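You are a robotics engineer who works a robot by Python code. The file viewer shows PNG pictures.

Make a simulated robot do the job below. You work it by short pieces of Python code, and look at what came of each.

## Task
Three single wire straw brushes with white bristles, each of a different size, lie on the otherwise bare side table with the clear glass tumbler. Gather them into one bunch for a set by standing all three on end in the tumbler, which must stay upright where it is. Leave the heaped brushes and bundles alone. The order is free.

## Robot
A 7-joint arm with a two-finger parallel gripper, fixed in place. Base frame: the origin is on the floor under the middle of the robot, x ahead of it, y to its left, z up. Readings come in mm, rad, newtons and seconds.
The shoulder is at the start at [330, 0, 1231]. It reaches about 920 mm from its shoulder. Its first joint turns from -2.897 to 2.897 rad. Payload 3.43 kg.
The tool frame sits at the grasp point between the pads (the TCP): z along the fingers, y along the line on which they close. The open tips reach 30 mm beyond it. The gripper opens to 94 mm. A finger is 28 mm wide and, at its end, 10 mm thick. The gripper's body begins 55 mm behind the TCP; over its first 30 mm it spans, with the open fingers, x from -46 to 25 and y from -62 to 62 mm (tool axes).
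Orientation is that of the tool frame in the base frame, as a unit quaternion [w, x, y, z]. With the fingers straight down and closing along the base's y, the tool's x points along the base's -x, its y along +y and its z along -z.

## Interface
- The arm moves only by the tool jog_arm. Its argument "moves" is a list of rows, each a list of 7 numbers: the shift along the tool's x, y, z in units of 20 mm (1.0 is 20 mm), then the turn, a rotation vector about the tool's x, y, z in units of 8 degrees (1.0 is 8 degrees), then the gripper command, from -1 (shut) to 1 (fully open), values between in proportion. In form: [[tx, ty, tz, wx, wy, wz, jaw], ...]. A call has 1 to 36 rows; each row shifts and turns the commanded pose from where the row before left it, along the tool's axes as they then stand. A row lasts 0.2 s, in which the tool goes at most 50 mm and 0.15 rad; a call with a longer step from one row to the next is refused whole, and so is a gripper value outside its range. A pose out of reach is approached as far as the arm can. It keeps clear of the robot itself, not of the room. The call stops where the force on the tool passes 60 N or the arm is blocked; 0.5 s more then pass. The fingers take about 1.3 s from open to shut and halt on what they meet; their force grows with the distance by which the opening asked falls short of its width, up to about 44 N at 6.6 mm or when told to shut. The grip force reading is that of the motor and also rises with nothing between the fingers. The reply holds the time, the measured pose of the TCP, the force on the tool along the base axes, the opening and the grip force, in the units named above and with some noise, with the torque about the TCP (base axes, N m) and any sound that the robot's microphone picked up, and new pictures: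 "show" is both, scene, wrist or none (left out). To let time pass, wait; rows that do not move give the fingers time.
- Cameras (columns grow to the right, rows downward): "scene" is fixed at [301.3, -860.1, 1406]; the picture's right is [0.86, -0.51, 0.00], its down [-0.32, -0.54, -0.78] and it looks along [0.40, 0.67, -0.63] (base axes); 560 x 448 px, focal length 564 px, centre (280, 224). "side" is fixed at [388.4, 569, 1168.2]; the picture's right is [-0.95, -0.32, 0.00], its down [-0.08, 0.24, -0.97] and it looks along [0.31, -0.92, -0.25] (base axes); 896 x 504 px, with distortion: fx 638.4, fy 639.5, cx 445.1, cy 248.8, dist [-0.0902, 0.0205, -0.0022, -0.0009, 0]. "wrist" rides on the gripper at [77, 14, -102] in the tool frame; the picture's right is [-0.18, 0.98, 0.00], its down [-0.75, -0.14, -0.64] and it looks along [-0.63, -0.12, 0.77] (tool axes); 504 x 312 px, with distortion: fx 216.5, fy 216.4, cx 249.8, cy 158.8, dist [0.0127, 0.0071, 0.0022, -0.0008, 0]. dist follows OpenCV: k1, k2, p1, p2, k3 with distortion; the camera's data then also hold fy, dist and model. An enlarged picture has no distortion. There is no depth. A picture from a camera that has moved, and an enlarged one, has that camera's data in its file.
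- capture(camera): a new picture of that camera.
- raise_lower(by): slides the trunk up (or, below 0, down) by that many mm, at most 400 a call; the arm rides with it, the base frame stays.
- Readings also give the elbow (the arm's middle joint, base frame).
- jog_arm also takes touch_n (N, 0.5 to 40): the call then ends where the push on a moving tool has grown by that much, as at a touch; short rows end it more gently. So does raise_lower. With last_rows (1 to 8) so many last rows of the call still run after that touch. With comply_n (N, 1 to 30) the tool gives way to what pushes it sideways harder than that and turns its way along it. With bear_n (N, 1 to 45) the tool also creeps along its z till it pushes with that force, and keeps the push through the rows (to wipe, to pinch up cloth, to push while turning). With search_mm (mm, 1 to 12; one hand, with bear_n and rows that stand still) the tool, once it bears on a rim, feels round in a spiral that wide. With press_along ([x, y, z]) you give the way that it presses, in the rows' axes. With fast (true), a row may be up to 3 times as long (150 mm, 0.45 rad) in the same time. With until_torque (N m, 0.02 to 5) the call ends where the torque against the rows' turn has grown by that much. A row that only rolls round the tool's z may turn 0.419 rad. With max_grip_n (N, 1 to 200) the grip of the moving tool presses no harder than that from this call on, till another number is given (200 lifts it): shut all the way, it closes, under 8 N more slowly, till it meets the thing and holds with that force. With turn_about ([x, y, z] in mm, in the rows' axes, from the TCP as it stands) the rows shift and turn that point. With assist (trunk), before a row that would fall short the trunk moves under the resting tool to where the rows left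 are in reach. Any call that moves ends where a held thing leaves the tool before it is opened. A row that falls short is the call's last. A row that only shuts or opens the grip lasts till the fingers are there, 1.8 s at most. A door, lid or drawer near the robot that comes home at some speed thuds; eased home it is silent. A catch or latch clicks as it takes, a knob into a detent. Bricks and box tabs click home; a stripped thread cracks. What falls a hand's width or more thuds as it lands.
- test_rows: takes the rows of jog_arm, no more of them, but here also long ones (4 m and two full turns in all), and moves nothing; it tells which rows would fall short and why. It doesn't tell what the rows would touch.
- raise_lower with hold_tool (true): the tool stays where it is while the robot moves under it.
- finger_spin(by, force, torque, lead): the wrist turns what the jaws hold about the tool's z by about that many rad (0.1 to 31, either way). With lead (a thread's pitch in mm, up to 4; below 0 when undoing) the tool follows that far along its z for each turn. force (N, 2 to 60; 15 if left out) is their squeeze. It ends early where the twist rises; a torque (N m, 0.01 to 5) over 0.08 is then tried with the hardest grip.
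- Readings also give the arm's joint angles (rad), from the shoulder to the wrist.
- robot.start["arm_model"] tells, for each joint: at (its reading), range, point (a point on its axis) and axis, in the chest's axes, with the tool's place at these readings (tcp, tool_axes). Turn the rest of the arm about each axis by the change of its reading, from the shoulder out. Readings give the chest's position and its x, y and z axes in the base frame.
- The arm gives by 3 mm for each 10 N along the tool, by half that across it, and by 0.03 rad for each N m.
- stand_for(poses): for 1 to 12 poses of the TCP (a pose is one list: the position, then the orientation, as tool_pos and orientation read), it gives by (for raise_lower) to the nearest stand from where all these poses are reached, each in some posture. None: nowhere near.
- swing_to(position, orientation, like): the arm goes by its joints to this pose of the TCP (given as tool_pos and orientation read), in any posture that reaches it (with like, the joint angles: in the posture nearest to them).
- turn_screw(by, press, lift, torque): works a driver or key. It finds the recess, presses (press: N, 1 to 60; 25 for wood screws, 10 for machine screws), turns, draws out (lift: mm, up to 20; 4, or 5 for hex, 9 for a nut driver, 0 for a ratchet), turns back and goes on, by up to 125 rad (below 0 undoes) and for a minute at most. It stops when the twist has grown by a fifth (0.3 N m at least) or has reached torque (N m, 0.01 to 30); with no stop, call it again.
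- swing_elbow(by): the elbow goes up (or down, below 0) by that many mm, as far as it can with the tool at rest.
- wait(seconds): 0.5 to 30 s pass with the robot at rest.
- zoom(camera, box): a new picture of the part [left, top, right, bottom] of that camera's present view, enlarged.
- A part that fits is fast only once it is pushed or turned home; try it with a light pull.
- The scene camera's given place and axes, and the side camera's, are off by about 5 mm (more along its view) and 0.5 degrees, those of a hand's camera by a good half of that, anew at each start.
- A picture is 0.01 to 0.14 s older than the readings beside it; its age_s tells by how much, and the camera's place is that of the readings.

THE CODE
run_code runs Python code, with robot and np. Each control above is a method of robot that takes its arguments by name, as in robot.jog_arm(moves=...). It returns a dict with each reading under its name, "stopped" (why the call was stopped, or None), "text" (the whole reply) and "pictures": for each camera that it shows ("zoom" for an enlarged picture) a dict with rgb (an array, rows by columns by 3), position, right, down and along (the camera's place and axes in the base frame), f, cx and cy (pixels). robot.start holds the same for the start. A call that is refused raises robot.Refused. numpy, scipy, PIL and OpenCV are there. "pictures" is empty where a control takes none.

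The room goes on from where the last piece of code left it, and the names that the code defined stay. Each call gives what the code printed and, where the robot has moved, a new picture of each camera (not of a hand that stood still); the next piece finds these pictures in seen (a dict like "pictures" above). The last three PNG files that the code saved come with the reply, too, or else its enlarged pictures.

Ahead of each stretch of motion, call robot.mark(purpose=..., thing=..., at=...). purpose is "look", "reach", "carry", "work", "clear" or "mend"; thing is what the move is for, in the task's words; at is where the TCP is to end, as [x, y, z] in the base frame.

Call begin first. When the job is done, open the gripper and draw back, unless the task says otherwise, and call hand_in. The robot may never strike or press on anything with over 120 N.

Request:
begin()

```text
The code runs in /workdir/runs/start0.
time_s: 0.0
tool_pos: [529.4, 131.3, 1123.2]
orientation: [0.0, 0.0, 1.0, 0.0]
force: [0.0, -0.2, -0.6]
moment: [-0.03, -0.01, 0.02]
opening: 94.1
grasp_force: 0.1
joint angles: [-1.653, 1.492, 1.171, 2.424, -1.827, -1.89, -0.798]
elbow: [332.5, 372.2, 1214.1]
trunk travel left (down, up): [-426.0, 184.0]
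chest position: [330.1, -0.4, 1231.1]
chest axes: [[1.0, 0.0002, -0.0001], [-0.0002, 1.0, -0.0001], [0.0001, 0.0001, 1.0]]
at 0 s; pictures: scene, wrist, side
```

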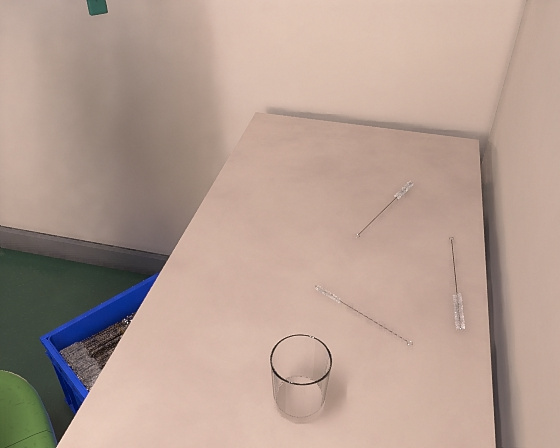

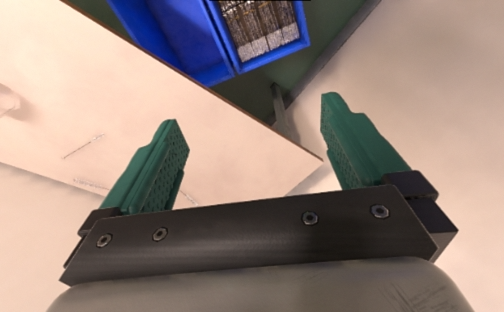

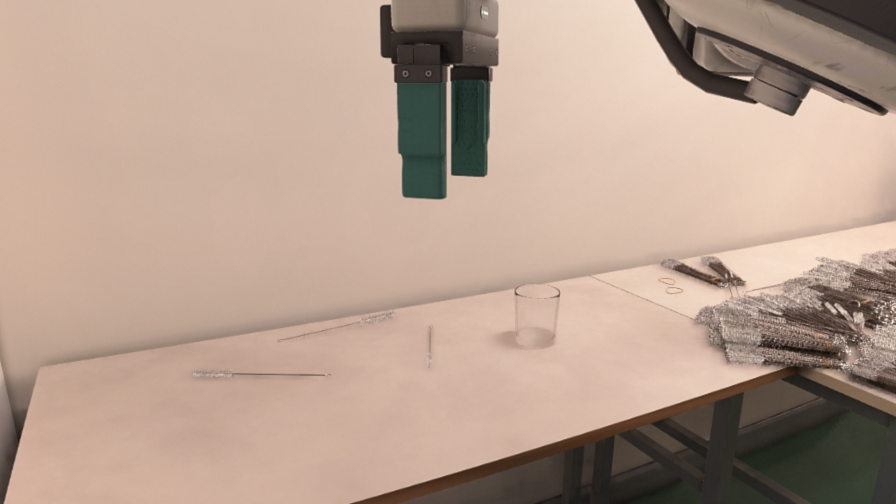

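```python
import numpy as np, cv2
from PIL import Image
print(robot.start.keys())
print(robot.start['arm_model'])
for k,v in robot.start['pictures'].items():
    print(k,{a:b for a,b in v.items() if a!='rgb'})
Z={}
def zoom(cam,box,name):
    r=robot.zoom(camera=cam,box=box)
    p=r['pictures']['zoom']; Z[name]=p
    Image.fromarray(p['rgb']).save(name+'.png')
    print(name,p['rgb'].shape,{a:b for a,b in p.items() if a!='rgb'})
    return p
zoom('scene',[335,160,435,260],'sA')
zoom('scene',[400,225,515,340],'sB')
zoom('scene',[305,260,425,370],'sC')
```

```text
dict_keys(['stopped', 'text', 'time_s', 'tool_pos', 'orientation', 'force', 'moment', 'opening', 'grasp_force', 'joint angles', 'elbow', 'trunk travel left (down, up)', 'chest position', 'chest axes', 'pictures', 'arm_model'])
{'at': [-1.65335, 1.49261, 1.17042, 2.42444, -1.82806, -1.89002, -0.79744], 'range': [[-2.86234, 2.86234], [-1.15192, 2.16421], [-2.56563, 2.56563], [0.03491, 2.56563], [-2.86234, 2.86234], [-2.00713, 2.00713], [-3.00197, 3.00197]], 'point': [[-0.2, -0.2, 100.3], [-0.2, -0.1, 0.3], [-9.3, 110.4, -8.4], [3.7, 372.4, -14.1], [97.4, 328.5, 28.1], [199.6, 131.4, 98.3], [199.7, 131.4, 28.3]], 'axis': [[0.0001, 0.0001, -1.0], [0.9966, 0.0825, 0.0001], [-0.0823, 0.9936, -0.078], [0.3944, -0.0394, -0.9181], [0.6636, -0.6789, 0.3142], [-0.7151, -0.699, 0.0], [0.0003, -0.0003, -1.0]], 'slides': [False, False, False, False, False, False, False], 'tcp': [199.7, 131.4, -106.6], 'tool_axes': [[-1.0, -0.0007, -0.0003], [-0.0007, 1.0, -0.0003], [0.0003, -0.0003, -1.0]]}
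scene {'position': array([ 301.3, -860.1, 1406. ]), 'right': array([ 0.8606, -0.5093,  0.    ]), 'down': array([-0.3202, -0.5411, -0.7776]), 'along': array([ 0.396 ,  0.6692, -0.6288]), 'f': 564.2, 'cx': 280.0, 'cy': 224.0, 'age_s': 0.046}
wrist {'position': array([ 454.9,  145.9, 1225.1]), 'right': array([ 0.1829,  0.9832, -0.0018]), 'down': array([ 0.7549, -0.1393,  0.6409]), 'along': array([ 0.6298, -0.1185, -0.7676]), 'f': 216.5, 'cx': 249.8, 'cy': 158.8, 'fy': 216.4, 'dist': array([ 0.0127,  0.0071,  0.0022, -0.0008,  0.    ]), 'model': 'radial', 'age_s': 0.033}
side {'position': array([ 388.4,  569. , 1168.2]), 'right': array([-0.9486, -0.3165,  0.    ]), 'down': array([-0.0807,  0.2417, -0.967 ]), 'along': array([ 0.3061, -0.9173, -0.2549]), 'f': 638.4, 'cx': 445.1, 'cy': 248.8, 'fy': 639.5, 'dist': array([-0.0902,  0.0205, -0.0022, -0.0009,  0.    ]), 'model': 'radial', 'age_s': 0.028}
sA (448, 560, 3) {'position': array([ 301.3, -860.1, 1406. ]), 'right': array([ 0.8606, -0.5093,  0.    ]), 'down': array([-0.3202, -0.5411, -0.7776]), 'along': array([ 0.396 ,  0.6692, -0.6288]), 'f': 2527.8, 'cx': -190.4, 'cy': 286.7, 'age_s': 0.046}
sB (448, 560, 3) {'position': array([ 301.3, -860.1, 1406. ]), 'right': array([ 0.8606, -0.5093,  0.    ]), 'down': array([-0.3202, -0.5411, -0.7776]), 'along': array([ 0.396 ,  0.6692, -0.6288]), 'f': 2198.1, 'cx': -411.5, 'cy': -3.9, 'age_s': 0.046}
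sC (448, 560, 3) {'position': array([ 301.3, -860.1, 1406. ]), 'right': array([ 0.8606, -0.5093,  0.    ]), 'down': array([-0.3202, -0.5411, -0.7776]), 'along': array([ 0.396 ,  0.6692, -0.6288]), 'f': 2298.0, 'cx': -66.2, 'cy': -146.6, 'age_s': 0.046}
at 0 s; pictures: sA.png, sB.png, sC.png
```

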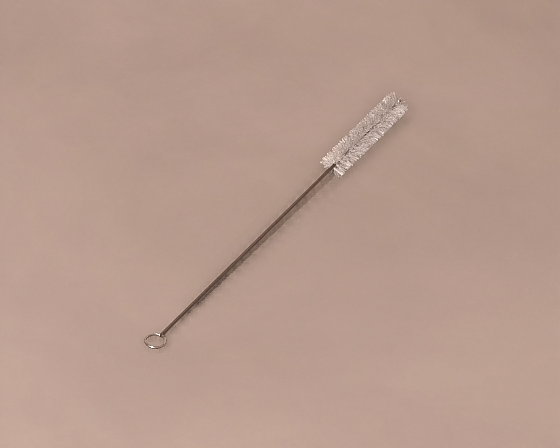

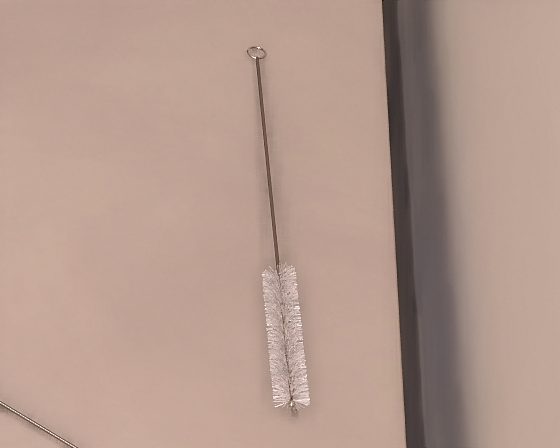

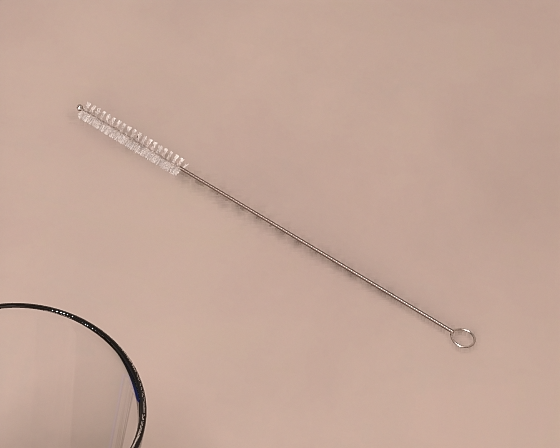

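```python
zoom('side',[180,330,340,420],'dA')
zoom('side',[260,280,420,370],'dB')
zoom('side',[355,300,515,390],'dC')
```

```text
dA (506, 896, 3) {'position': array([ 388.4,  569. , 1168.2]), 'right': array([-0.9486, -0.3165,  0.    ]), 'down': array([-0.0807,  0.2417, -0.967 ]), 'along': array([ 0.3061, -0.9173, -0.2549]), 'f': 3444.5, 'cx': 1463.6, 'cy': -439.7, 'age_s': 0.028}
dB (506, 896, 3) {'position': array([ 388.4,  569. , 1168.2]), 'right': array([-0.9486, -0.3165,  0.    ]), 'down': array([-0.0807,  0.2417, -0.967 ]), 'along': array([ 0.3061, -0.9173, -0.2549]), 'f': 3531.0, 'cx': 1034.6, 'cy': -172.3, 'age_s': 0.028}
dC (506, 896, 3) {'position': array([ 388.4,  569. , 1168.2]), 'right': array([-0.9486, -0.3165,  0.    ]), 'down': array([-0.0807,  0.2417, -0.967 ]), 'along': array([ 0.3061, -0.9173, -0.2549]), 'f': 3552.0, 'cx': 504.4, 'cy': -284.8, 'age_s': 0.028}
at 0 s; pictures: dA.png, dB.png, dC.png
```

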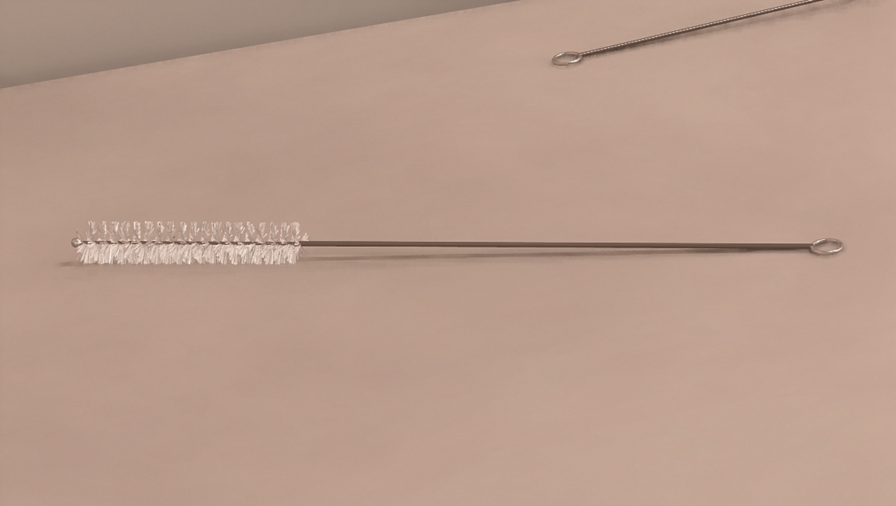

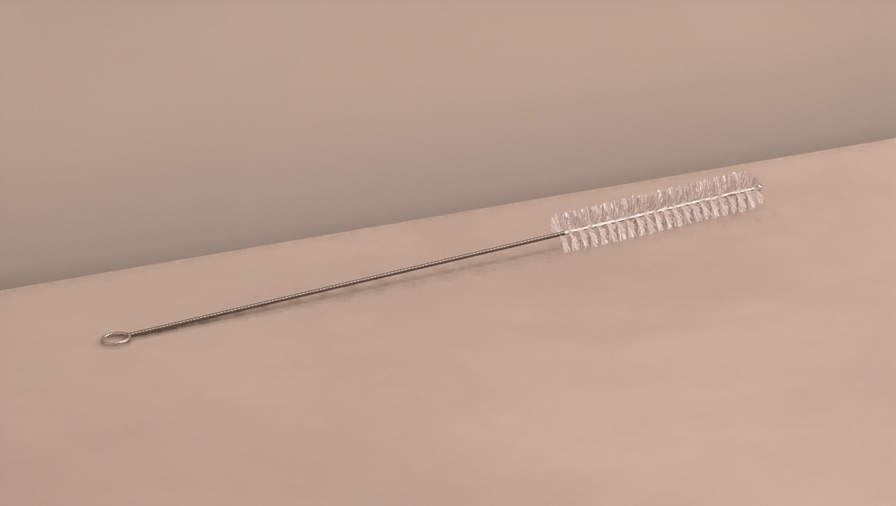

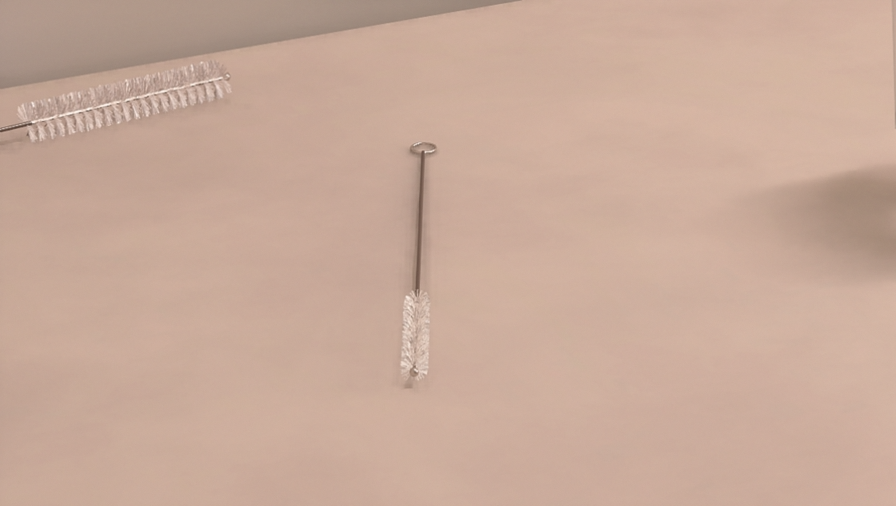

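```python
zoom('side',[457,270,617,360],'dG')
zoom('scene',[245,325,365,430],'sG')
```

```text
dG (506, 896, 3) {'position': array([ 388.4,  569. , 1168.2]), 'right': array([-0.9486, -0.3165,  0.    ]), 'down': array([-0.0807,  0.2417, -0.967 ]), 'along': array([ 0.3061, -0.9173, -0.2549]), 'f': 3533.0, 'cx': -65.9, 'cy': -116.8, 'age_s': 0.028}
sG (448, 560, 3) {'position': array([ 301.3, -860.1, 1406. ]), 'right': array([ 0.8606, -0.5093,  0.    ]), 'down': array([-0.3202, -0.5411, -0.7776]), 'along': array([ 0.396 ,  0.6692, -0.6288]), 'f': 2407.4, 'cx': 173.3, 'cy': -430.9, 'age_s': 0.046}
at 0 s; pictures: dG.png, sG.png
```

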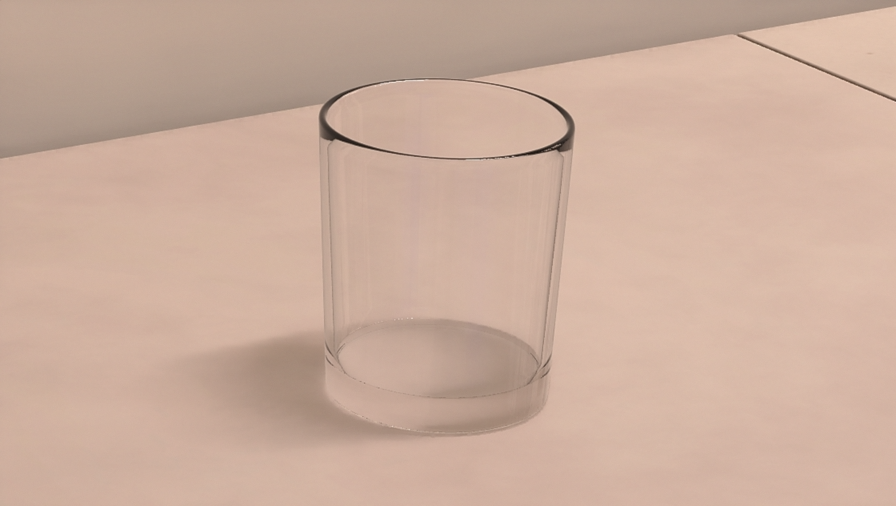

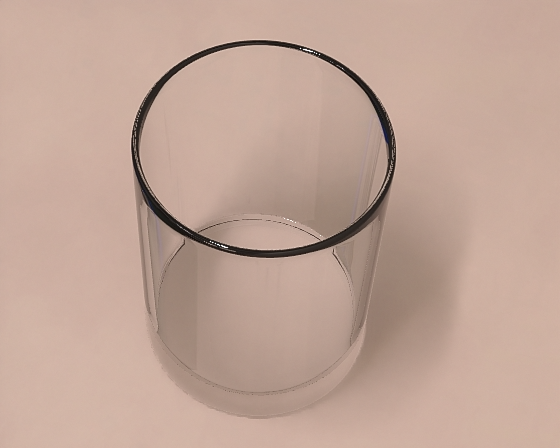

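```python
def ray(p,uv):
    u,v=uv
    if 'dist' in p and p.get('dist') is not None:
        K=np.array([[p['f'],0,p['cx']],[0,p.get('fy',p['f']),p['cy']],[0,0,1.]])
        x,y=cv2.undistortPoints(np.array([[[u,v]]],float),K,np.array(p['dist'],float))[0,0]
    else:
        x=(u-p['cx'])/p['f']; y=(v-p['cy'])/p.get('fy',p['f'])
    d=p['along']+x*p['right']+y*p['down']
    return np.array(p['position'],float),d/np.linalg.norm(d)
def proj(p,X):
    X=np.atleast_2d(np.array(X,float))-p['position']
    c=np.stack([X@p['right'],X@p['down'],X@p['along']],1)
    K=np.array([[p['f'],0,p['cx']],[0,p.get('fy',p['f']),p['cy']],[0,0,1.]])
    d=np.array(p['dist'],float) if p.get('dist') is not None else np.zeros(5)
    return cv2.projectPoints(c,np.zeros(3),np.zeros(3),K,d)[0].reshape(-1,2)
def tri(rs):
    A=np.zeros((3,3));b=np.zeros(3)
    for o,d in rs:
        M=np.eye(3)-np.outer(d,d);A+=M;b+=M@o
    X=np.linalg.solve(A,b)
    return X,[np.round((np.eye(3)-np.outer(d,d))@(o-X),1) for o,d in rs]
def onz(p,uv,z):
    o,d=ray(p,uv);return o+d*(z-o[2])/d[2]
np.set_printoptions(precision=3,suppress=True,linewidth=160)
obs={'Aloop':[('sA',(155.5,340.5)),('dA',(827,246.5))],
'Atip':[('sA',(401,100.5)),('dA',(75.5,242.5))],
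'Aneck':[('sA',(334,166)),('dA',(301,243.5))],
'Bloop':[('sB',(256.5,52.5)),('dB',(115.5,338.5))],
'Btip':[('sB',(293,407.5)),('dB',(759,187))],
'Bneck':[('sB',(278,269)),('dB',(565,233.5))],
'Cloop':[('sC',(462.5,338)),('dC',(423.5,147.5))],
'Ctip':[('sC',(80,107)),('dC',(414,372))],
'Cneck':[('sC',(181,168)),('dC',(417.5,296))],
'Grim':[('sG',(264,148)),('dG',(447,118))]}
P={}
for k,o in obs.items():
    X,e=tri([ray(Z[n],uv) for n,uv in o]);P[k]=X;print(k,X,e)
for b in 'ABC':
    print(b,np.linalg.norm(P[b+'tip']-P[b+'loop']),np.linalg.norm(P[b+'tip']-P[b+'neck']))
S=robot.start['pictures']
print('corner',tri([ray(S['scene'],(478.5,139.5)),ray(S['side'],(40,367))]))
```

```text
Aloop [ 845.038 -233.517  722.017] [array([-3.8, -0.4, -3.3]), array([3.8, 0.4, 3.3])]
Atip [1043.5   -157.014  728.388] [array([-2.6, -0.4, -3.2]), array([2.6, 0.4, 3.2])]
Aneck [ 984.55  -179.782  726.602] [array([-2.8, -0.4, -3.2]), array([2.8, 0.4, 3.2])]
Bloop [ 992.742 -329.085  721.737] [array([-3.1, -0.4, -3.4]), array([3.1, 0.4, 3.4])]
Btip [ 843.745 -503.715  728.262] [array([-4.1, -0.4, -3.5]), array([4.1, 0.4, 3.5])]
Bneck [ 891.595 -444.84   727.899] [array([-2.7, -0.3, -2.5]), array([2.7, 0.3, 2.5])]
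Cloop [ 762.453 -479.937  721.423] [array([-4.5, -0.3, -3.1]), array([4.5, 0.3, 3.1])]
Ctip [ 703.38  -307.895  725.463] [array([-4.8, -0.2, -3. ]), array([4.8, 0.2, 3. ])]
Cneck [ 719.885 -357.292  725.401] [array([-5. , -0.3, -3.2]), array([5. , 0.3, 3.2])]
Grim [ 563.515 -480.092  812.32 ] [array([-5.4, -0.1, -2.4]), array([5.4, 0.1, 2.4])]
A 212.79182629887183 63.218343735950484
B 229.6485257365826 75.86939469455311
C 181.94576439135318 52.08130161946868
corner (array([1303.618,  -94.558,  722.692]), [array([-1.8, -0.4, -3.1]), array([1.8, 0.4, 3.1])])
at 0 s; pictures: none, as the robot has not moved
```

```python
zoom('wrist',[0,70,135,210],'w0')
zoom('side',[360,40,540,210],'dF')
zoom('scene',[60,0,154,75],'sF')
```

```text
w0 (313, 504, 3) {'position': array([ 454.9,  145.9, 1225.1]), 'right': array([ 0.183,  0.983, -0.002]), 'down': array([ 0.755, -0.139,  0.641]), 'along': array([ 0.63 , -0.118, -0.768]), 'f': 486.1, 'cx': 572.2, 'cy': 198.5, 'age_s': 0.033}
dF (506, 896, 3) {'position': array([ 388.4,  569. , 1168.2]), 'right': array([-0.949, -0.317,  0.   ]), 'down': array([-0.081,  0.242, -0.967]), 'along': array([ 0.306, -0.917, -0.255]), 'f': 1879.8, 'cx': 432.9, 'cy': 619.4, 'age_s': 0.028}
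sF (448, 560, 3) {'position': array([ 301.3, -860.1, 1406. ]), 'right': array([ 0.861, -0.509,  0.   ]), 'down': array([-0.32 , -0.541, -0.778]), 'along': array([ 0.396,  0.669, -0.629]), 'f': 3361.4, 'cx': 1310.6, 'cy': 1334.5, 'age_s': 0.046}
at 0 s; pictures: w0.png, dF.png, sF.png
```

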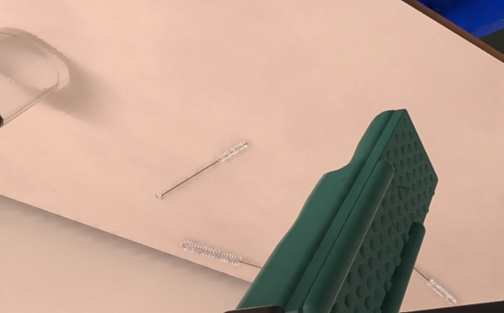

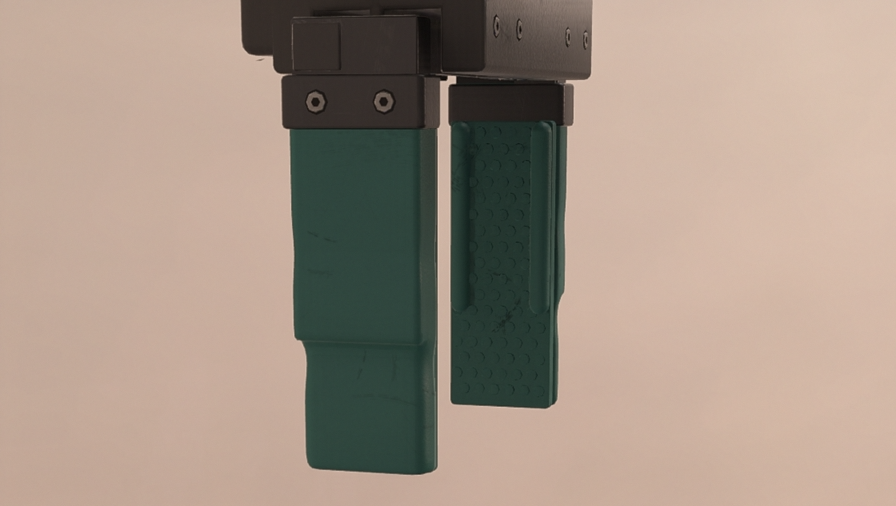

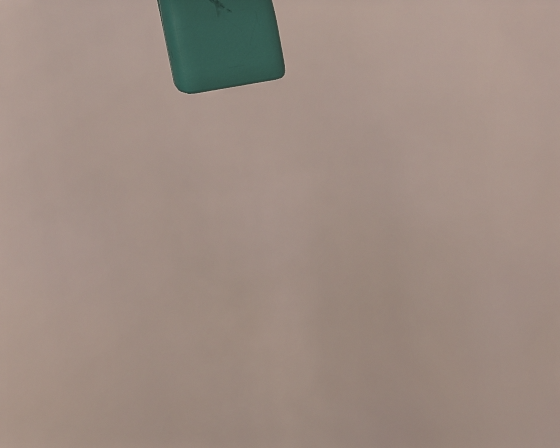

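```python
t=np.array(robot.start['tool_pos'])
for y in (-57,-47,47,57):
    for x in (-14,14):
        X=t+[x,y,-30]
        print(x,y,proj(Z['dF'],X),proj(Z['sF'],X),proj(Z['w0'],X),proj(S['wrist'],X))
for k in P: print(k,proj(Z['w0'],P[k]))
zoom('wrist',[45,120,125,200],'w1')
zoom('wrist',[140,80,200,230],'w2')
zoom('wrist',[280,80,380,180],'w3')
```

```text
-14 -57 [[565.499 408.96 ]] [[229.509 107.762]] [[377.889 103.507]] [[163.001 116.497]]
14 -57 [[467.362 404.263]] [[330.817  89.747]] [[413.642 175.726]] [[179.037 148.695]]
-14 -47 [[556.081 414.159]] [[218.688  96.837]] [[408.909  98.122]] [[176.917 114.109]]
14 -47 [[456.342 409.291]] [[319.392  79.084]] [[441.591 171.44 ]] [[191.547 146.775]]
-14 47 [[447.276 474.228]] [[124.218   1.466]] [[727.018  42.9  ]] [[318.784  89.561]]
14 47 [[329.493 467.16 ]] [[219.567 -14.085]] [[725.446 127.909]] [[318.066 127.417]]
-14 57 [[432.989 482.115]] [[114.879  -7.961]] [[763.964  36.486]] [[335.315  86.673]]
14 57 [[312.902 474.729]] [[209.691 -23.303]] [[758.093 122.903]] [[332.653 125.191]]
Aloop [[356.181 216.413]]
Atip [[455.421 302.268]]
Aneck [[428.949 279.459]]
Bloop [[343.441 291.55 ]]
Btip [[180.492 243.849]]
Bneck [[237.703 260.908]]
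Cloop [[157.636 195.933]]
Ctip [[244.887 141.665]]
Cneck [[217.338 158.562]]
Grim [[-57.191  97.61 ]]
w1 (313, 504, 3) {'position': array([ 454.9,  145.9, 1225.1]), 'right': array([ 0.183,  0.983, -0.002]), 'down': array([ 0.755, -0.139,  0.641]), 'along': array([ 0.63 , -0.118, -0.768]), 'f': 851.1, 'cx': 890.4, 'cy': 152.4, 'age_s': 0.033}
w2 (313, 504, 3) {'position': array([ 454.9,  145.9, 1225.1]), 'right': array([ 0.183,  0.983, -0.002]), 'down': array([ 0.755, -0.139,  0.641]), 'along': array([ 0.63 , -0.118, -0.768]), 'f': 452.1, 'cx': 417.8, 'cy': 164.4, 'age_s': 0.033}
w3 (313, 504, 3) {'position': array([ 454.9,  145.9, 1225.1]), 'right': array([ 0.183,  0.983, -0.002]), 'down': array([ 0.755, -0.139,  0.641]), 'along': array([ 0.63 , -0.118, -0.768]), 'f': 676.2, 'cx': 2.3, 'cy': 246.2, 'age_s': 0.033}
at 0 s; pictures: w1.png, w2.png, w3.png
```

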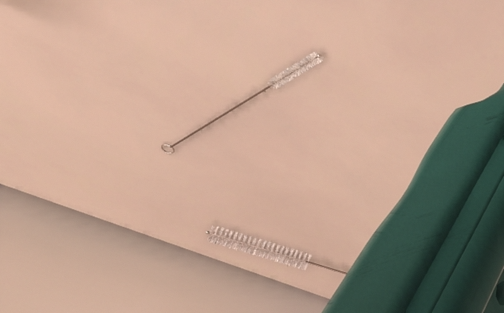

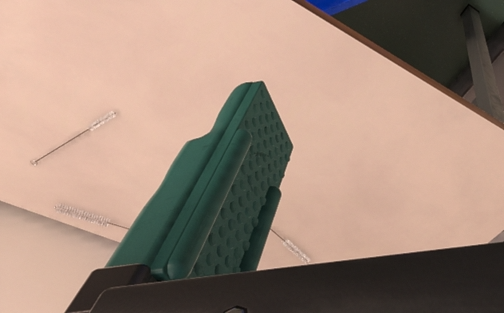

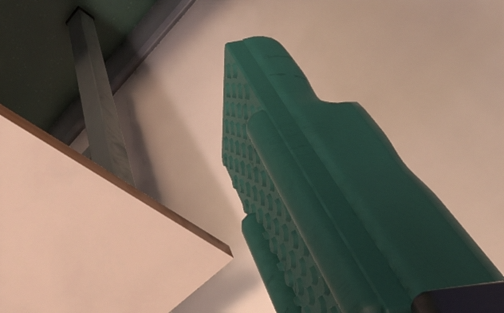

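```python
from scipy.spatial.transform import Rotation as Rot, Slerp
from scipy.optimize import least_squares
def q2R(q): return Rot.from_quat([q[1],q[2],q[3],q[0]]).as_matrix()
def R2q(R):
    q=Rot.from_matrix(R).as_quat(); return [float(q[3]),float(q[0]),float(q[1]),float(q[2])]
Z['s0']=S['scene'];Z['d0']=S['side'];Z['wf']=S['wrist']
def corr(p,c):
    B=np.stack([p['right'],p['down'],p['along']],1)
    B2=B@Rot.from_rotvec(c[3:]).as_matrix()
    q=dict(p);q['position']=p['position']+B@c[:3];q['right'],q['down'],q['along']=B2.T
    return q
obs['Cloop'].append(('w1',(167.5,149)));obs['Ctip'].append(('w1',(320,55)));obs['Btip'].append(('w1',(207,232)))
obs['Atip'].append(('w2',(308.5,260.5)))
obs['corner']=[('s0',(478.5,139.5)),('d0',(40,367))]
obs['corner2']=[('s0',(255.5,112.5)),('w3',(233,257))]
known=[('dF',(501,406),t+[0,-47,-30],2.5),('dF',(371,472),t+[0,56,-30],3),('sF',(232,87),t+[0,-54,-30],4),
 ('w2',(277.5,116.5),t+[0,-47,-30],2.5),('w3',(224,106),t+[0,47,-30],3)]
ci={'s':0,'d':1,'w':2}
def bundle():
    keys=[k for k in obs]
    X0=[tri([ray(Z[n],uv) for n,uv in obs[k]])[0] for k in keys]
    def res(x):
        C=x[:18].reshape(3,6);X=x[19:].reshape(-1,3);zt=x[18];r=[]
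        for i,s in enumerate([1,1,.6]):
            r+=list(C[i,:3]/(np.array([3.5,3.5,6])*s))+list(C[i,3:]/(0.006*s))
        for k,Xk in zip(keys,X):
            for n,uv in obs[k]:
                sg=1.0 if not ('neck' in k or 'Grim' in k) else 5
                r+=list((proj(corr(Z[n],C[ci[n[0]]]),Xk)[0]-uv)/sg)
            if 'loop' in k: r.append((Xk[2]-zt-1)/0.5)
            if 'corner' in k: r.append((Xk[2]-zt)/0.7)
        for n,uv,Xk,sg in known:
            r+=list((proj(corr(Z[n],C[ci[n[0]]]),Xk)[0]-uv)/sg)
        if ZT is not None: r.append((zt-ZT)/0.5)
        return np.array(r)
    x0=np.r_[np.zeros(18),720,np.ravel(X0)]
    s=least_squares(res,x0,x_scale='jac')
    sd=np.sqrt(np.diag(np.linalg.inv(s.jac.T@s.jac)))
    print('cost',s.cost,'table',s.x[18],sd[18]);print(s.x[:18].reshape(3,6))
    for k,X,e in zip(keys,s.x[19:].reshape(-1,3),sd[19:].reshape(-1,3)): P[k]=X;print(k,X,e)
    return s.x[:18].reshape(3,6)
ZT=None
CC=bundle()
AM=robot.start['arm_model']
def fk(q,chest=np.array([330.1,-0.4,1231.1])):
    R=np.eye(3);T=np.zeros(3);pts=[]
    for i in range(7):
        a=np.array(AM['axis'][i]);a=a/np.linalg.norm(a);p=np.array(AM['point'][i])
        pts.append(R@p+T+chest)
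        Ri=Rot.from_rotvec(a*(q[i]-AM['at'][i])).as_matrix()
        T=T+R@(p-Ri@p);R=R@Ri
    return R@np.array(AM['tcp'])+T+chest,R@np.array(AM['tool_axes']).T,np.array(pts)
print(fk(robot.start['joint angles']))
print(fk([0,0,0,0.035,0,0,0]))
zoom('scene',[400,90,560,220],'sW');zoom('side',[0,280,280,440],'dW')
```

```text
cost 8.316153131245143 table 715.4487598303256 2.525851015836154
[[ 2.607 -1.29   5.054 -0.002  0.007  0.003]
 [-0.104 -0.771 -3.893 -0.006  0.002 -0.   ]
 [ 0.051 -3.504  2.643 -0.003 -0.002 -0.002]]
Aloop [ 850.154 -237.665  716.598] [2.24  2.262 2.414]
Atip [1050.83  -161.817  722.184] [3.301 2.313 2.555]
Aneck [ 991.148 -184.459  720.642] [3.398 2.894 2.925]
Bloop [ 998.036 -333.698  716.196] [3.113 2.757 2.598]
Btip [ 846.911 -507.251  723.228] [2.556 3.259 2.646]
Bneck [ 895.145 -448.884  722.509] [3.142 3.562 3.084]
Cloop [ 765.398 -482.945  716.503] [2.173 3.086 2.547]
Ctip [ 707.018 -310.918  720.595] [1.699 2.354 2.277]
Cneck [ 723.403 -360.361  720.638] [2.262 3.158 2.773]
Grim [ 565.585 -481.624  808.361] [1.911 3.292 2.452]
corner [1314.445  -99.577  715.468] [5.375 3.056 2.645]
corner2 [924.714 288.089 715.526] [3.122 2.219 2.612]
(array([ 530.057,  131.04 , 1124.282]), array([[-1.   , -0.002,  0.   ],
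       [-0.002,  1.   , -0.   ],
       [-0.   , -0.   , -1.   ]]), array([[ 329.9  ,   -0.6  , 1331.4  ],
       [ 329.9  ,   -0.5  , 1231.4  ],
       [ 320.839,  109.998, 1222.632],
       [ 333.94 ,  371.989, 1216.754],
       [ 427.663,  328.125, 1258.939],
       [ 529.918,  131.068, 1329.182],
       [ 530.031,  131.059, 1259.182]]))
(array([348.643, -65.043, 325.671]), array([[-0.999, -0.   ,  0.035],
       [-0.   ,  1.   ,  0.   ],
       [-0.035,  0.   , -0.999]]), array([[ 329.9  ,   -0.6  , 1331.4  ],
       [ 330.001,   -0.587, 1231.4  ],
       [ 329.988,   -0.622, 1120.185],
       [ 367.557,   -0.616,  860.504],
       [ 333.697,   -0.539,  754.009],
       [ 341.454,  -65.191,  530.444],
       [ 343.95 ,  -65.107,  460.489]]))
sW (448, 560, 3) {'position': array([ 301.3, -860.1, 1406. ]), 'right': array([ 0.861, -0.509,  0.   ]), 'down': array([-0.32 , -0.541, -0.778]), 'along': array([ 0.396,  0.669, -0.629]), 'f': 1944.4, 'cx': -404.9, 'cy': 461.8, 'age_s': 0.046}
dW (506, 896, 3) {'position': array([ 388.4,  569. , 1168.2]), 'right': array([-0.949, -0.317,  0.   ]), 'down': array([-0.081,  0.242, -0.967]), 'along': array([ 0.306, -0.917, -0.255]), 'f': 1895.0, 'cx': 1388.6, 'cy': -93.3, 'age_s': 0.028}
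at 0 s; pictures: sW.png, dW.png
```

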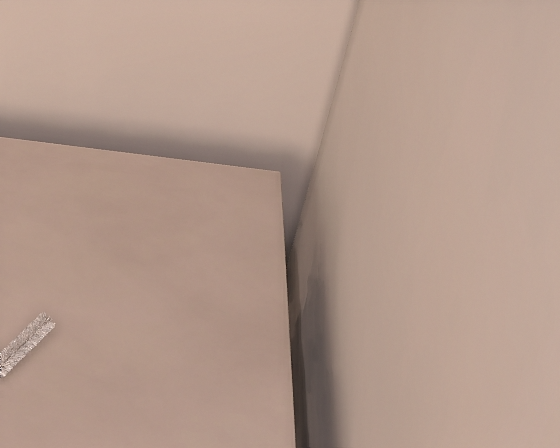

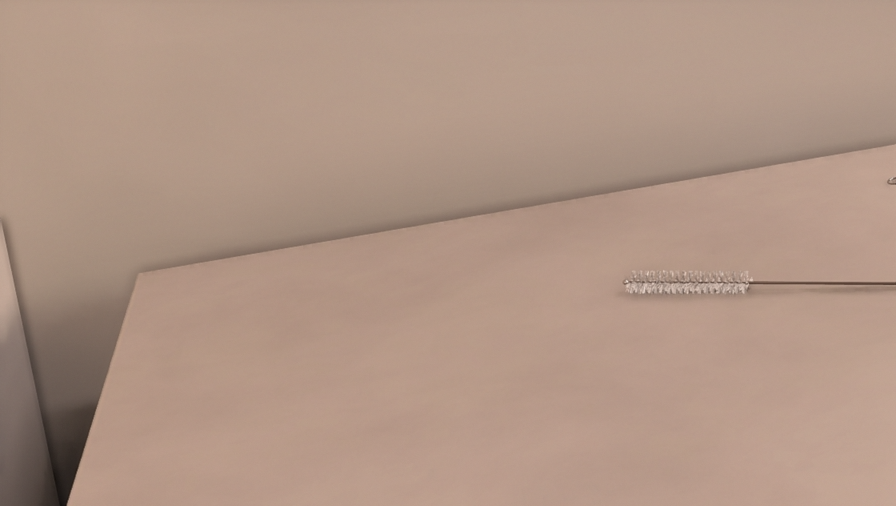

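```python
def cz(n): return corr(Z[n],CC[ci[n[0]]])
zt=715.5
e1=onz(cz('sB'),(383,0),zt);e2=onz(cz('sB'),(404,447),zt);print(e1,e2,P['corner'])
ed=(e1-e2)/np.linalg.norm(e1-e2);nw=np.array([ed[1],-ed[0],0]);print(ed,nw)
for uv,z in (((398,0),0),((425,447),0)): print('floor',(onz(cz('sB'),uv,z)-e1)@nw)
for uv,z in (((296,300),0),((305,447),0)): print('floor',(onz(cz('sW'),uv,z)-e1)@nw)
for k in P: print(k,round((P[k]-e1)@nw))
print('cam',(S['scene']['position']-e1)@nw)
def Rtool(yaw,pitch=0,roll=0):
    # tool x heading yaw (deg); pitch lifts tool x; roll about tool x
    R0=np.diag([1.,-1,-1])
    return Rot.from_euler('z',yaw,degrees=True).as_matrix()@Rot.from_euler('y',-pitch,degrees=True).as_matrix()@R0@Rot.from_euler('x',roll,degrees=True).as_matrix()
G={}
for b in 'ABC':
    d=P[b+'tip']-P[b+'loop'];d/=np.linalg.norm(d)
    s=(P[b+'neck']-P[b+'loop'])@d-18
    g=P[b+'loop']+d*s;yaw=np.degrees(np.arctan2(d[1],d[0]))
    G[b]=(g,yaw,s);print(b,g,yaw,s)
    for roll in ((0,) if b!='B' else (0,-5,-10,5,10)):
        R=Rtool(yaw,0,roll);p=np.array([g[0],g[1],zt+1])-30*R[:,2]
        print(roll,R[:,2],robot.stand_for(poses=[list(map(float,p))+R2q(R)])['text'])
for psi in (-130,-90,-60,-30,0,30,60,100):
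    R=Rtool(psi,57);h=np.array([np.cos(np.radians(psi)),np.sin(np.radians(psi)),0])
    end=np.array([565.6,-481.6,zt+13])-28*h
    p=end+130*R[:,0]-27*R[:,2]
    print(psi,p,robot.stand_for(poses=[list(map(float,p))+R2q(R)])['text'])
```

```text
[1081.372 -336.075  715.5  ] [ 875.924 -540.766  715.5  ] [1314.445  -99.577  715.468]
[0.708 0.706 0.   ] [ 0.706 -0.708  0.   ]
floor 199.7814407854774
floor 201.54597777612298
floor 192.3145339618411
floor 193.98316137732135
Aloop -233
Atip -145
Aneck -171
Bloop -61
Btip -44
Bneck -52
Cloop -119
Ctip -282
Cneck -235
Grim -261
corner -3
corner2 -553
cam -179.3491978170847
A [ 974.291 -190.746  720.053] 20.704434250140935 132.75297049989578
0 [ 0.  0. -1.] by: -200.0
B [ 908.401 -436.635  720.367] -131.04848252725458 136.55730680357462
0 [ 0.  0. -1.] by: None
-5 [-0.066  0.057 -0.996] by: None
-10 [-0.131  0.114 -0.985] by: None
5 [ 0.066 -0.057 -0.996] by: None
10 [ 0.131 -0.114 -0.985] by: None
C [ 729.531 -377.256  719.017] 108.74538602192376 111.63732223904188
0 [ 0.  0. -1.] by: -100.0
-130 [ 552.642 -497.043  852.232] by: 0.0
-90 [ 565.6   -501.759  852.232] by: 0.0
-60 [ 575.679 -499.058  852.232] by: 0.0
-30 [ 583.058 -491.679  852.232] by: 0.0
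0 [ 585.759 -481.6    852.232] by: 0.0
30 [ 583.058 -471.521  852.232] by: -200.0
60 [ 575.679 -464.142  852.232] by: -200.0
100 [ 562.099 -461.747  852.232] by: None
at 0 s; pictures: scene, wrist, side
```

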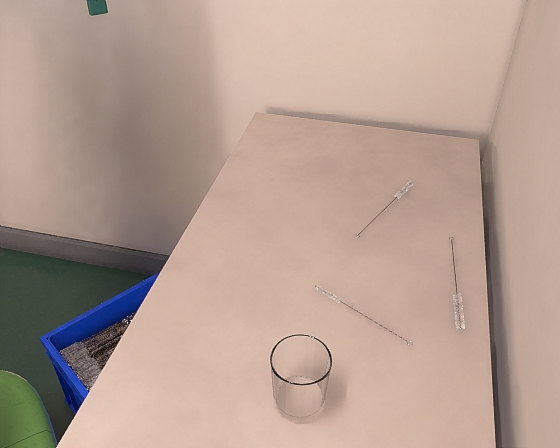

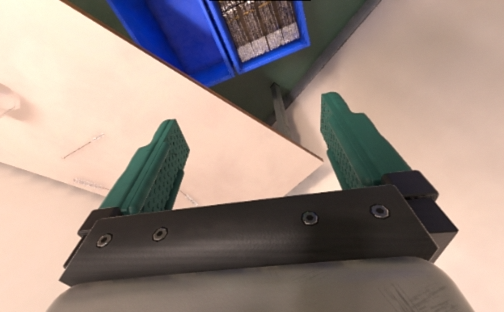

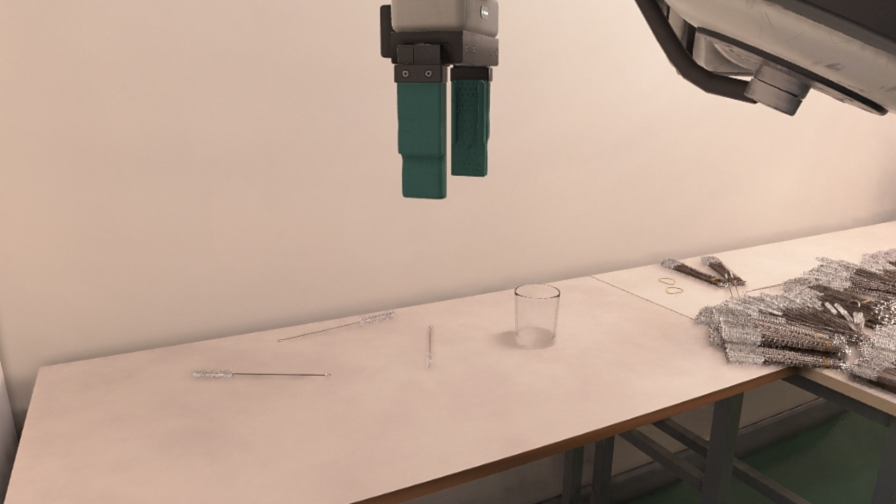

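```python
g,yaw,s=G['B']
for yw in (yaw,yaw+180):
  for roll in (8,12,15,18,20,25,30):
    rr=roll if yw==yaw else -roll
    R=Rtool(yw,0,rr);p=np.array([g[0],g[1],zt+2])-30*R[:,2]
    print(round(yw),rr,R[:,2],robot.stand_for(poses=[list(map(float,p))+R2q(R)])['text'])
lo,hi=np.array(AM['range']).T
def ik(p,R,q0,cz_,w=0.002):
    ch=np.array([330.1,-0.4,cz_])
    def r(q):
        a,B,_=fk(q,ch)
        return np.r_[(a-p)/100,Rot.from_matrix(B@R.T).as_rotvec()*3,w*(q-q0)]
    s=least_squares(r,np.clip(q0,lo+1e-3,hi-1e-3),bounds=(lo,hi),max_nfev=60)
    return s.x,np.linalg.norm(s.fun[:6])*100
rng=np.random.default_rng(0)
for roll in (5,10,15):
    R=Rtool(yaw,0,roll);p=np.array([g[0],g[1],zt+2])-30*R[:,2]
    for k in range(6):
        q,e=ik(p,R,rng.uniform(lo,hi),980)
        if e<8: print(roll,q,round(e,1),fk(q,np.array([330,0,980]))[2][3])
```

```text
-131 8 [ 0.105 -0.091 -0.99 ] by: None
-131 12 [ 0.157 -0.137 -0.978] by: -200.0
-131 15 [ 0.195 -0.17  -0.966] by: -200.0
-131 18 [ 0.233 -0.203 -0.951] by: -300.0
-131 20 [ 0.258 -0.225 -0.94 ] by: -300.0
-131 25 [ 0.319 -0.278 -0.906] by: -300.0
-131 30 [ 0.377 -0.328 -0.866] by: -300.0
49 -8 [ 0.105 -0.091 -0.99 ] by: None
49 -12 [ 0.157 -0.137 -0.978] by: -200.0
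49 -15 [ 0.195 -0.17  -0.966] by: -200.0
49 -18 [ 0.233 -0.203 -0.951] by: -300.0
49 -20 [ 0.258 -0.225 -0.94 ] by: -300.0
49 -25 [ 0.319 -0.278 -0.906] by: -300.0
49 -30 [ 0.377 -0.328 -0.866] by: -300.0
5 [ 0.763  1.572 -2.566  0.107 -0.58   1.394  1.583] 0.6 [ 612.098 -241.829  949.21 ]
5 [ 0.524  1.572  2.566  0.11  -2.575 -1.392 -1.436] 0.5 [ 640.918 -203.413  949.325]
5 [ 0.524  1.406  0.22   0.269 -0.23  -1.582 -1.438] 0.0 [ 647.65  -193.581  955.41 ]
5 [0.393 1.652 1.926 0.764 1.289 1.308 1.166] 0.0 [ 658.933 -174.647  997.325]
5 [ 0.766  1.424 -0.283  0.234 -2.862  1.562  1.586] 0.0 [ 605.248 -250.855  961.821]
5 [ 0.523  1.455  0.376  0.17  -0.386 -1.526 -1.439] 0.0 [ 645.695 -198.156  971.974]
10 [ 0.333  1.44   1.2    0.496 -1.17  -1.453 -1.648] 0.0 [ 667.733 -153.932  945.415]
10 [ 0.476  1.222  0.236  0.658 -0.247 -1.69  -1.483] 0.0 [ 646.762 -173.575  887.999]
10 [0.253 1.468 1.495 1.003 1.788 1.429 1.029] 0.0 [ 677.947 -129.036  945.01 ]
10 [ 0.951  1.596 -1.867  0.484 -1.337  1.287  1.809] 0.0 [ 574.703 -281.375  978.663]
15 [ 0.857  1.141 -0.316  0.844 -2.862  1.688  1.676] 0.0 [ 569.24  -258.597  858.088]
15 [0.267 1.231 1.085 1.117 2.232 1.593 1.075] 0.0 [ 664.057 -125.917  872.997]
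15 [ 0.283  1.733  2.234  0.718 -2.158 -1.03  -1.723] 0.0 [ 676.722 -131.842 1017.273]
at 0 s; pictures: scene, wrist, side
```

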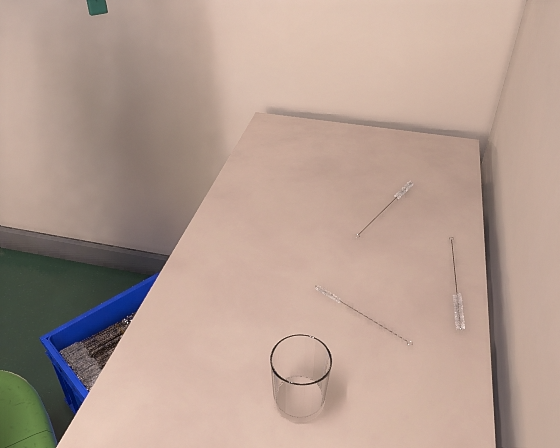

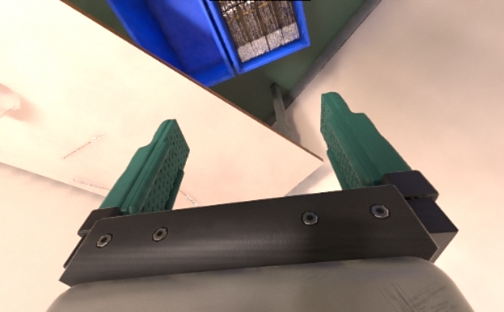

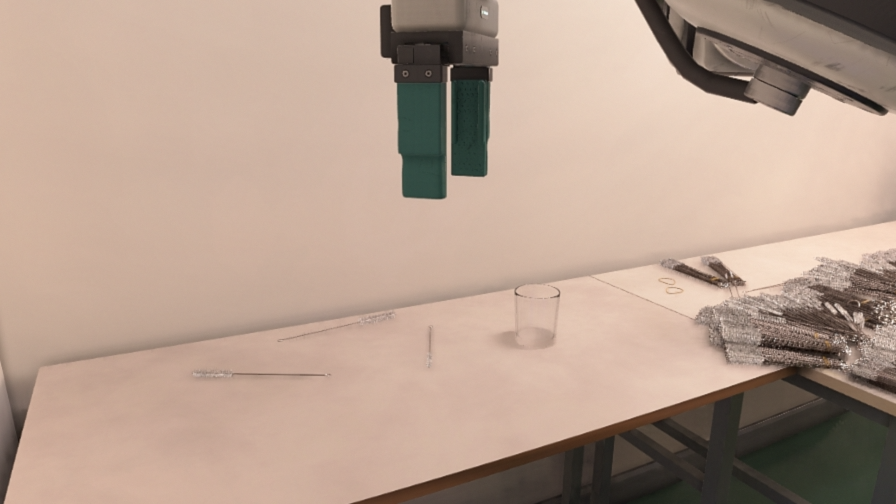

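```python
GC=np.array([565.6,-481.6])
def hd(psi): return np.array([np.cos(np.radians(psi)),np.sin(np.radians(psi)),0])
def pick(b,flip=False,roll=0,up=0):
    g,yaw,s=G[b];e=(yaw+(180 if flip else 0),0,roll);R=Rtool(*e)
    return np.r_[np.array([g[0],g[1],zt+1+up])-30*R[:,2],e]
def drop(b,psi,flip=False,lean=33,up=0):
    e=(psi+180,-(90-lean),0) if flip else (psi,90-lean,0);R=Rtool(*e);ax=R[:,0]*(-1 if flip else 1)
    end=np.r_[GC,zt+13]-28*hd(psi)
    return np.r_[end+(G[b][2]+5)*ax-27*R[:,2]+[0,0,up],e]
for dz in (-200,-240):
    W=[np.r_[529.4,131.3,1123.2+dz,180,0,0],pick('C',up=60),pick('C'),drop('C',-40,up=110),drop('C',-40),drop('C',-40,up=70),pick('A',up=60),pick('A'),drop('A',-58,up=110),drop('A',-58),drop('A',-58,up=70),pick('B',True,-9,60),pick('B',True,-9),drop('B',-76,True,up=110),drop('B',-76,True)]
    q=np.array(robot.start['joint angles']);print(dz)
    for a,b_ in zip(W[:-1],W[1:]):
        em=0
        for u in np.linspace(0,1,9)[1:]:
            w=a+(b_-a)*u;q,e=ik(w[:3],Rtool(*w[3:]),q,1231+dz);em=max(em,e)
        print(np.round(b_),np.round(q,2),round(em,1),np.round(fk(q,np.array([330,0,1231+dz]))[2][3]))
```

```text
-200
[ 730. -377.  806.  109.    0.    0.] [ 0.03  1.5   1.53  1.37 -1.49 -1.6  -0.15] 0.0 [ 699.  -48. 1006.]
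[ 730. -377.  746.  109.    0.    0.] [ 0.03  1.42  1.59  1.35 -1.42 -1.52 -0.14] 0.0 [695. -49. 973.]
[ 575. -490.  951.  -40.   57.    0.] [ 0.32  2.02  1.67  2.01 -0.94 -1.41  1.35] 0.0 [ 636. -141. 1190.]
[ 575. -490.  841.  -40.   57.    0.] [ 0.4   1.84  1.86  2.02 -0.7  -1.45  1.21] 0.0 [ 647. -175. 1119.]
[ 575. -490.  911.  -40.   57.    0.] [ 0.35  1.96  1.74  2.03 -0.85 -1.43  1.29] 0.0 [ 642. -154. 1165.]
[ 974. -191.  806.   21.    0.    0.] [-0.09  1.57  1.68  0.62 -1.67 -1.51  2.26] 0.0 [ 703.   -3. 1028.]
[ 974. -191.  746.   21.    0.    0.] [-0.07  1.49  1.71  0.57 -1.64 -1.43  2.28] 0.0 [701. -11. 996.]
[ 579. -502.  969.  -58.   57.    0.] [ 0.15  1.9   1.52  2.03 -0.91 -1.17  1.72] 0.0 [ 670.  -90. 1154.]
[ 579. -502.  859.  -58.   57.    0.] [ 0.2   1.72  1.7   2.07 -0.62 -1.2   1.59] 0.0 [ 682. -110. 1082.]
[ 579. -502.  929.  -58.   57.    0.] [ 0.17  1.84  1.58  2.05 -0.8  -1.18  1.66] 0.0 [ 676.  -98. 1129.]
[ 905. -434.  806.   49.    0.   -9.] [ 0.35  1.51  1.43  0.43 -1.41 -1.42  1.51] 0.0 [ 665. -162. 1014.]
[ 905. -434.  746.   49.    0.   -9.] [ 0.38  1.43  1.44  0.37 -1.39 -1.33  1.54] 0.0 [ 658. -171.  984.]
[ 572. -507.  972.  104.  -57.    0.] [ 0.11  1.34  1.13  2.01 -0.91 -1.28 -0.66] 0.0 [688. -75. 961.]
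[ 572. -507.  862.  104.  -57.    0.] [ 0.04  1.15  1.32  2.04 -0.7  -1.15 -0.65] 0.0 [671. -51. 889.]
-240
[ 730. -377.  806.  109.    0.    0.] [ 0.03  1.56  1.5   1.37 -1.55 -1.64 -0.15] 0.0 [700. -49. 991.]
[ 730. -377.  746.  109.    0.    0.] [ 0.03  1.48  1.56  1.36 -1.48 -1.56 -0.15] 0.0 [698. -48. 958.]
[ 575. -490.  951.  -40.   57.    0.] [ 0.28  2.06  1.58  1.98 -1.01 -1.42  1.43] 0.0 [ 634. -128. 1165.]
[ 575. -490.  841.  -40.   57.    0.] [ 0.37  1.89  1.78  2.03 -0.77 -1.45  1.27] 0.0 [ 648. -162. 1100.]
[ 575. -490.  911.  -40.   57.    0.] [ 0.31  2.    1.65  2.01 -0.92 -1.43  1.37] 0.0 [ 640. -141. 1143.]
[ 974. -191.  806.   21.    0.    0.] [-0.09  1.62  1.63  0.62 -1.65 -1.57  2.26] 0.0 [ 702.   -3. 1007.]
[ 974. -191.  746.   21.    0.    0.] [-0.09  1.54  1.66  0.61 -1.62 -1.49  2.26] 0.0 [702.  -5. 975.]
[ 579. -502.  969.  -58.   57.    0.] [ 0.13  1.93  1.43  1.99 -1.   -1.19  1.8 ] 0.0 [ 667.  -82. 1128.]
[ 579. -502.  859.  -58.   57.    0.] [ 0.18  1.77  1.62  2.07 -0.72 -1.2   1.65] 0.0 [ 682. -102. 1062.]
[ 579. -502.  929.  -58.   57.    0.] [ 0.15  1.88  1.5   2.03 -0.9  -1.2   1.74] 0.0 [ 674.  -89. 1105.]
[ 905. -434.  806.   49.    0.   -9.] [ 0.35  1.57  1.42  0.44 -1.42 -1.47  1.51] 0.0 [ 666. -162.  995.]
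[ 905. -434.  746.   49.    0.   -9.] [ 0.35  1.48  1.44  0.42 -1.4  -1.39  1.52] 0.0 [ 664. -163.  964.]
[ 572. -507.  972.  104.  -57.    0.] [ 0.12  1.44  1.09  1.97 -1.   -1.28 -0.68] 0.0 [693. -79. 961.]
[ 572. -507.  862.  104.  -57.    0.] [ 0.06  1.26  1.28  2.04 -0.79 -1.17 -0.7 ] 0.0 [683. -58. 888.]
at 0 s; pictures: none, as the robot has not moved
```

```python
from scipy.interpolate import PchipInterpolator
ST={'r':robot.start,'jaw':1.0}
def jaw(mm): return float(np.clip(mm/94*2-1,-1,1))
def cur(): r=ST['r'];return np.array(r['tool_pos'],float),q2R(r['orientation'])
def rows_from(poses,jaws,start=None):
    p,R=cur() if start is None else start;rows=[]
    for (p2,R2),j in zip(poses,jaws):
        rows.append([float(v) for v in np.r_[R.T@(p2-p)/20,np.degrees(Rot.from_matrix(R.T@R2).as_rotvec())/8,j]]);p,R=p2,R2
    return rows
def path(W,vmax=42,wmax=0.13,nmin=3):
    W=np.array(W,float)
    def cost(a,b): return max(np.linalg.norm(a[:3]-b[:3])/vmax,np.linalg.norm(Rot.from_matrix(Rtool(*a[3:]).T@Rtool(*b[3:])).as_rotvec())/wmax,1e-6)
    u=np.r_[0,np.cumsum([cost(a,b) for a,b in zip(W[:-1],W[1:])])]
    f=PchipInterpolator(u,W);uu=np.linspace(0,u[-1],300);D=f(uu)
    c=np.r_[0,np.cumsum([cost(a,b) for a,b in zip(D[:-1],D[1:])])]
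    n=nmin
    while True:
        k=np.arange(n);v=np.minimum(1,np.minimum((k+1)/3,(n-k)/4))
        if v.sum()>=c[-1]: break
        n+=1
    s=np.cumsum(v)/v.sum()*c[-1]
    return [(w[:3],Rtool(*w[3:])) for w in f(np.interp(s,c,uu))]
def show(r):
    print({k:r.get(k) for k in ('time_s','stopped','tool_pos','orientation','force','moment','opening','grasp_force','joint angles','elbow','chest position')})
def jog(rows,**kw):
    r=robot.jog_arm(moves=rows,**kw);ST['r']=r;ST['jaw']=rows[-1][6];show(r);return r
wC=pick('C',up=40)
robot.mark(purpose='reach',thing='small straw brush',at=[float(v) for v in pick('C')[:3]])
r=robot.raise_lower(by=-220);ST['r']=r;show(r)
p,R=cur()
ps=path([np.r_[p,180,0,0],np.r_[wC[:3]+[-22,55,45],wC[3]+6,0,0],wC])
rows=rows_from(ps,np.interp(np.arange(len(ps)),[2,len(ps)-4],[1,jaw(26)]))
tr=robot.test_rows(moves=rows);print(len(rows),tr)
```

```text
{'time_s': 3.2, 'stopped': None, 'tool_pos': [530.2, 133.0, 904.6], 'orientation': [0.0, -0.001, 1.0, 0.0], 'force': [0.2, 0.1, -0.7], 'moment': [-0.02, 0.02, 0.02], 'opening': 94.1, 'grasp_force': 0.1, 'joint angles': [-1.655, 1.487, 1.182, 2.426, -1.817, -1.887, -0.796], 'elbow': [333.2, 371.0, 997.1], 'chest position': [331.5, 0.9, 1015.2]}
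17 {'stopped': None, 'text': 'every row is in reach', 'every row is in reach': '', 'pictures': {}}
at 3 s; pictures: scene, wrist, side
```

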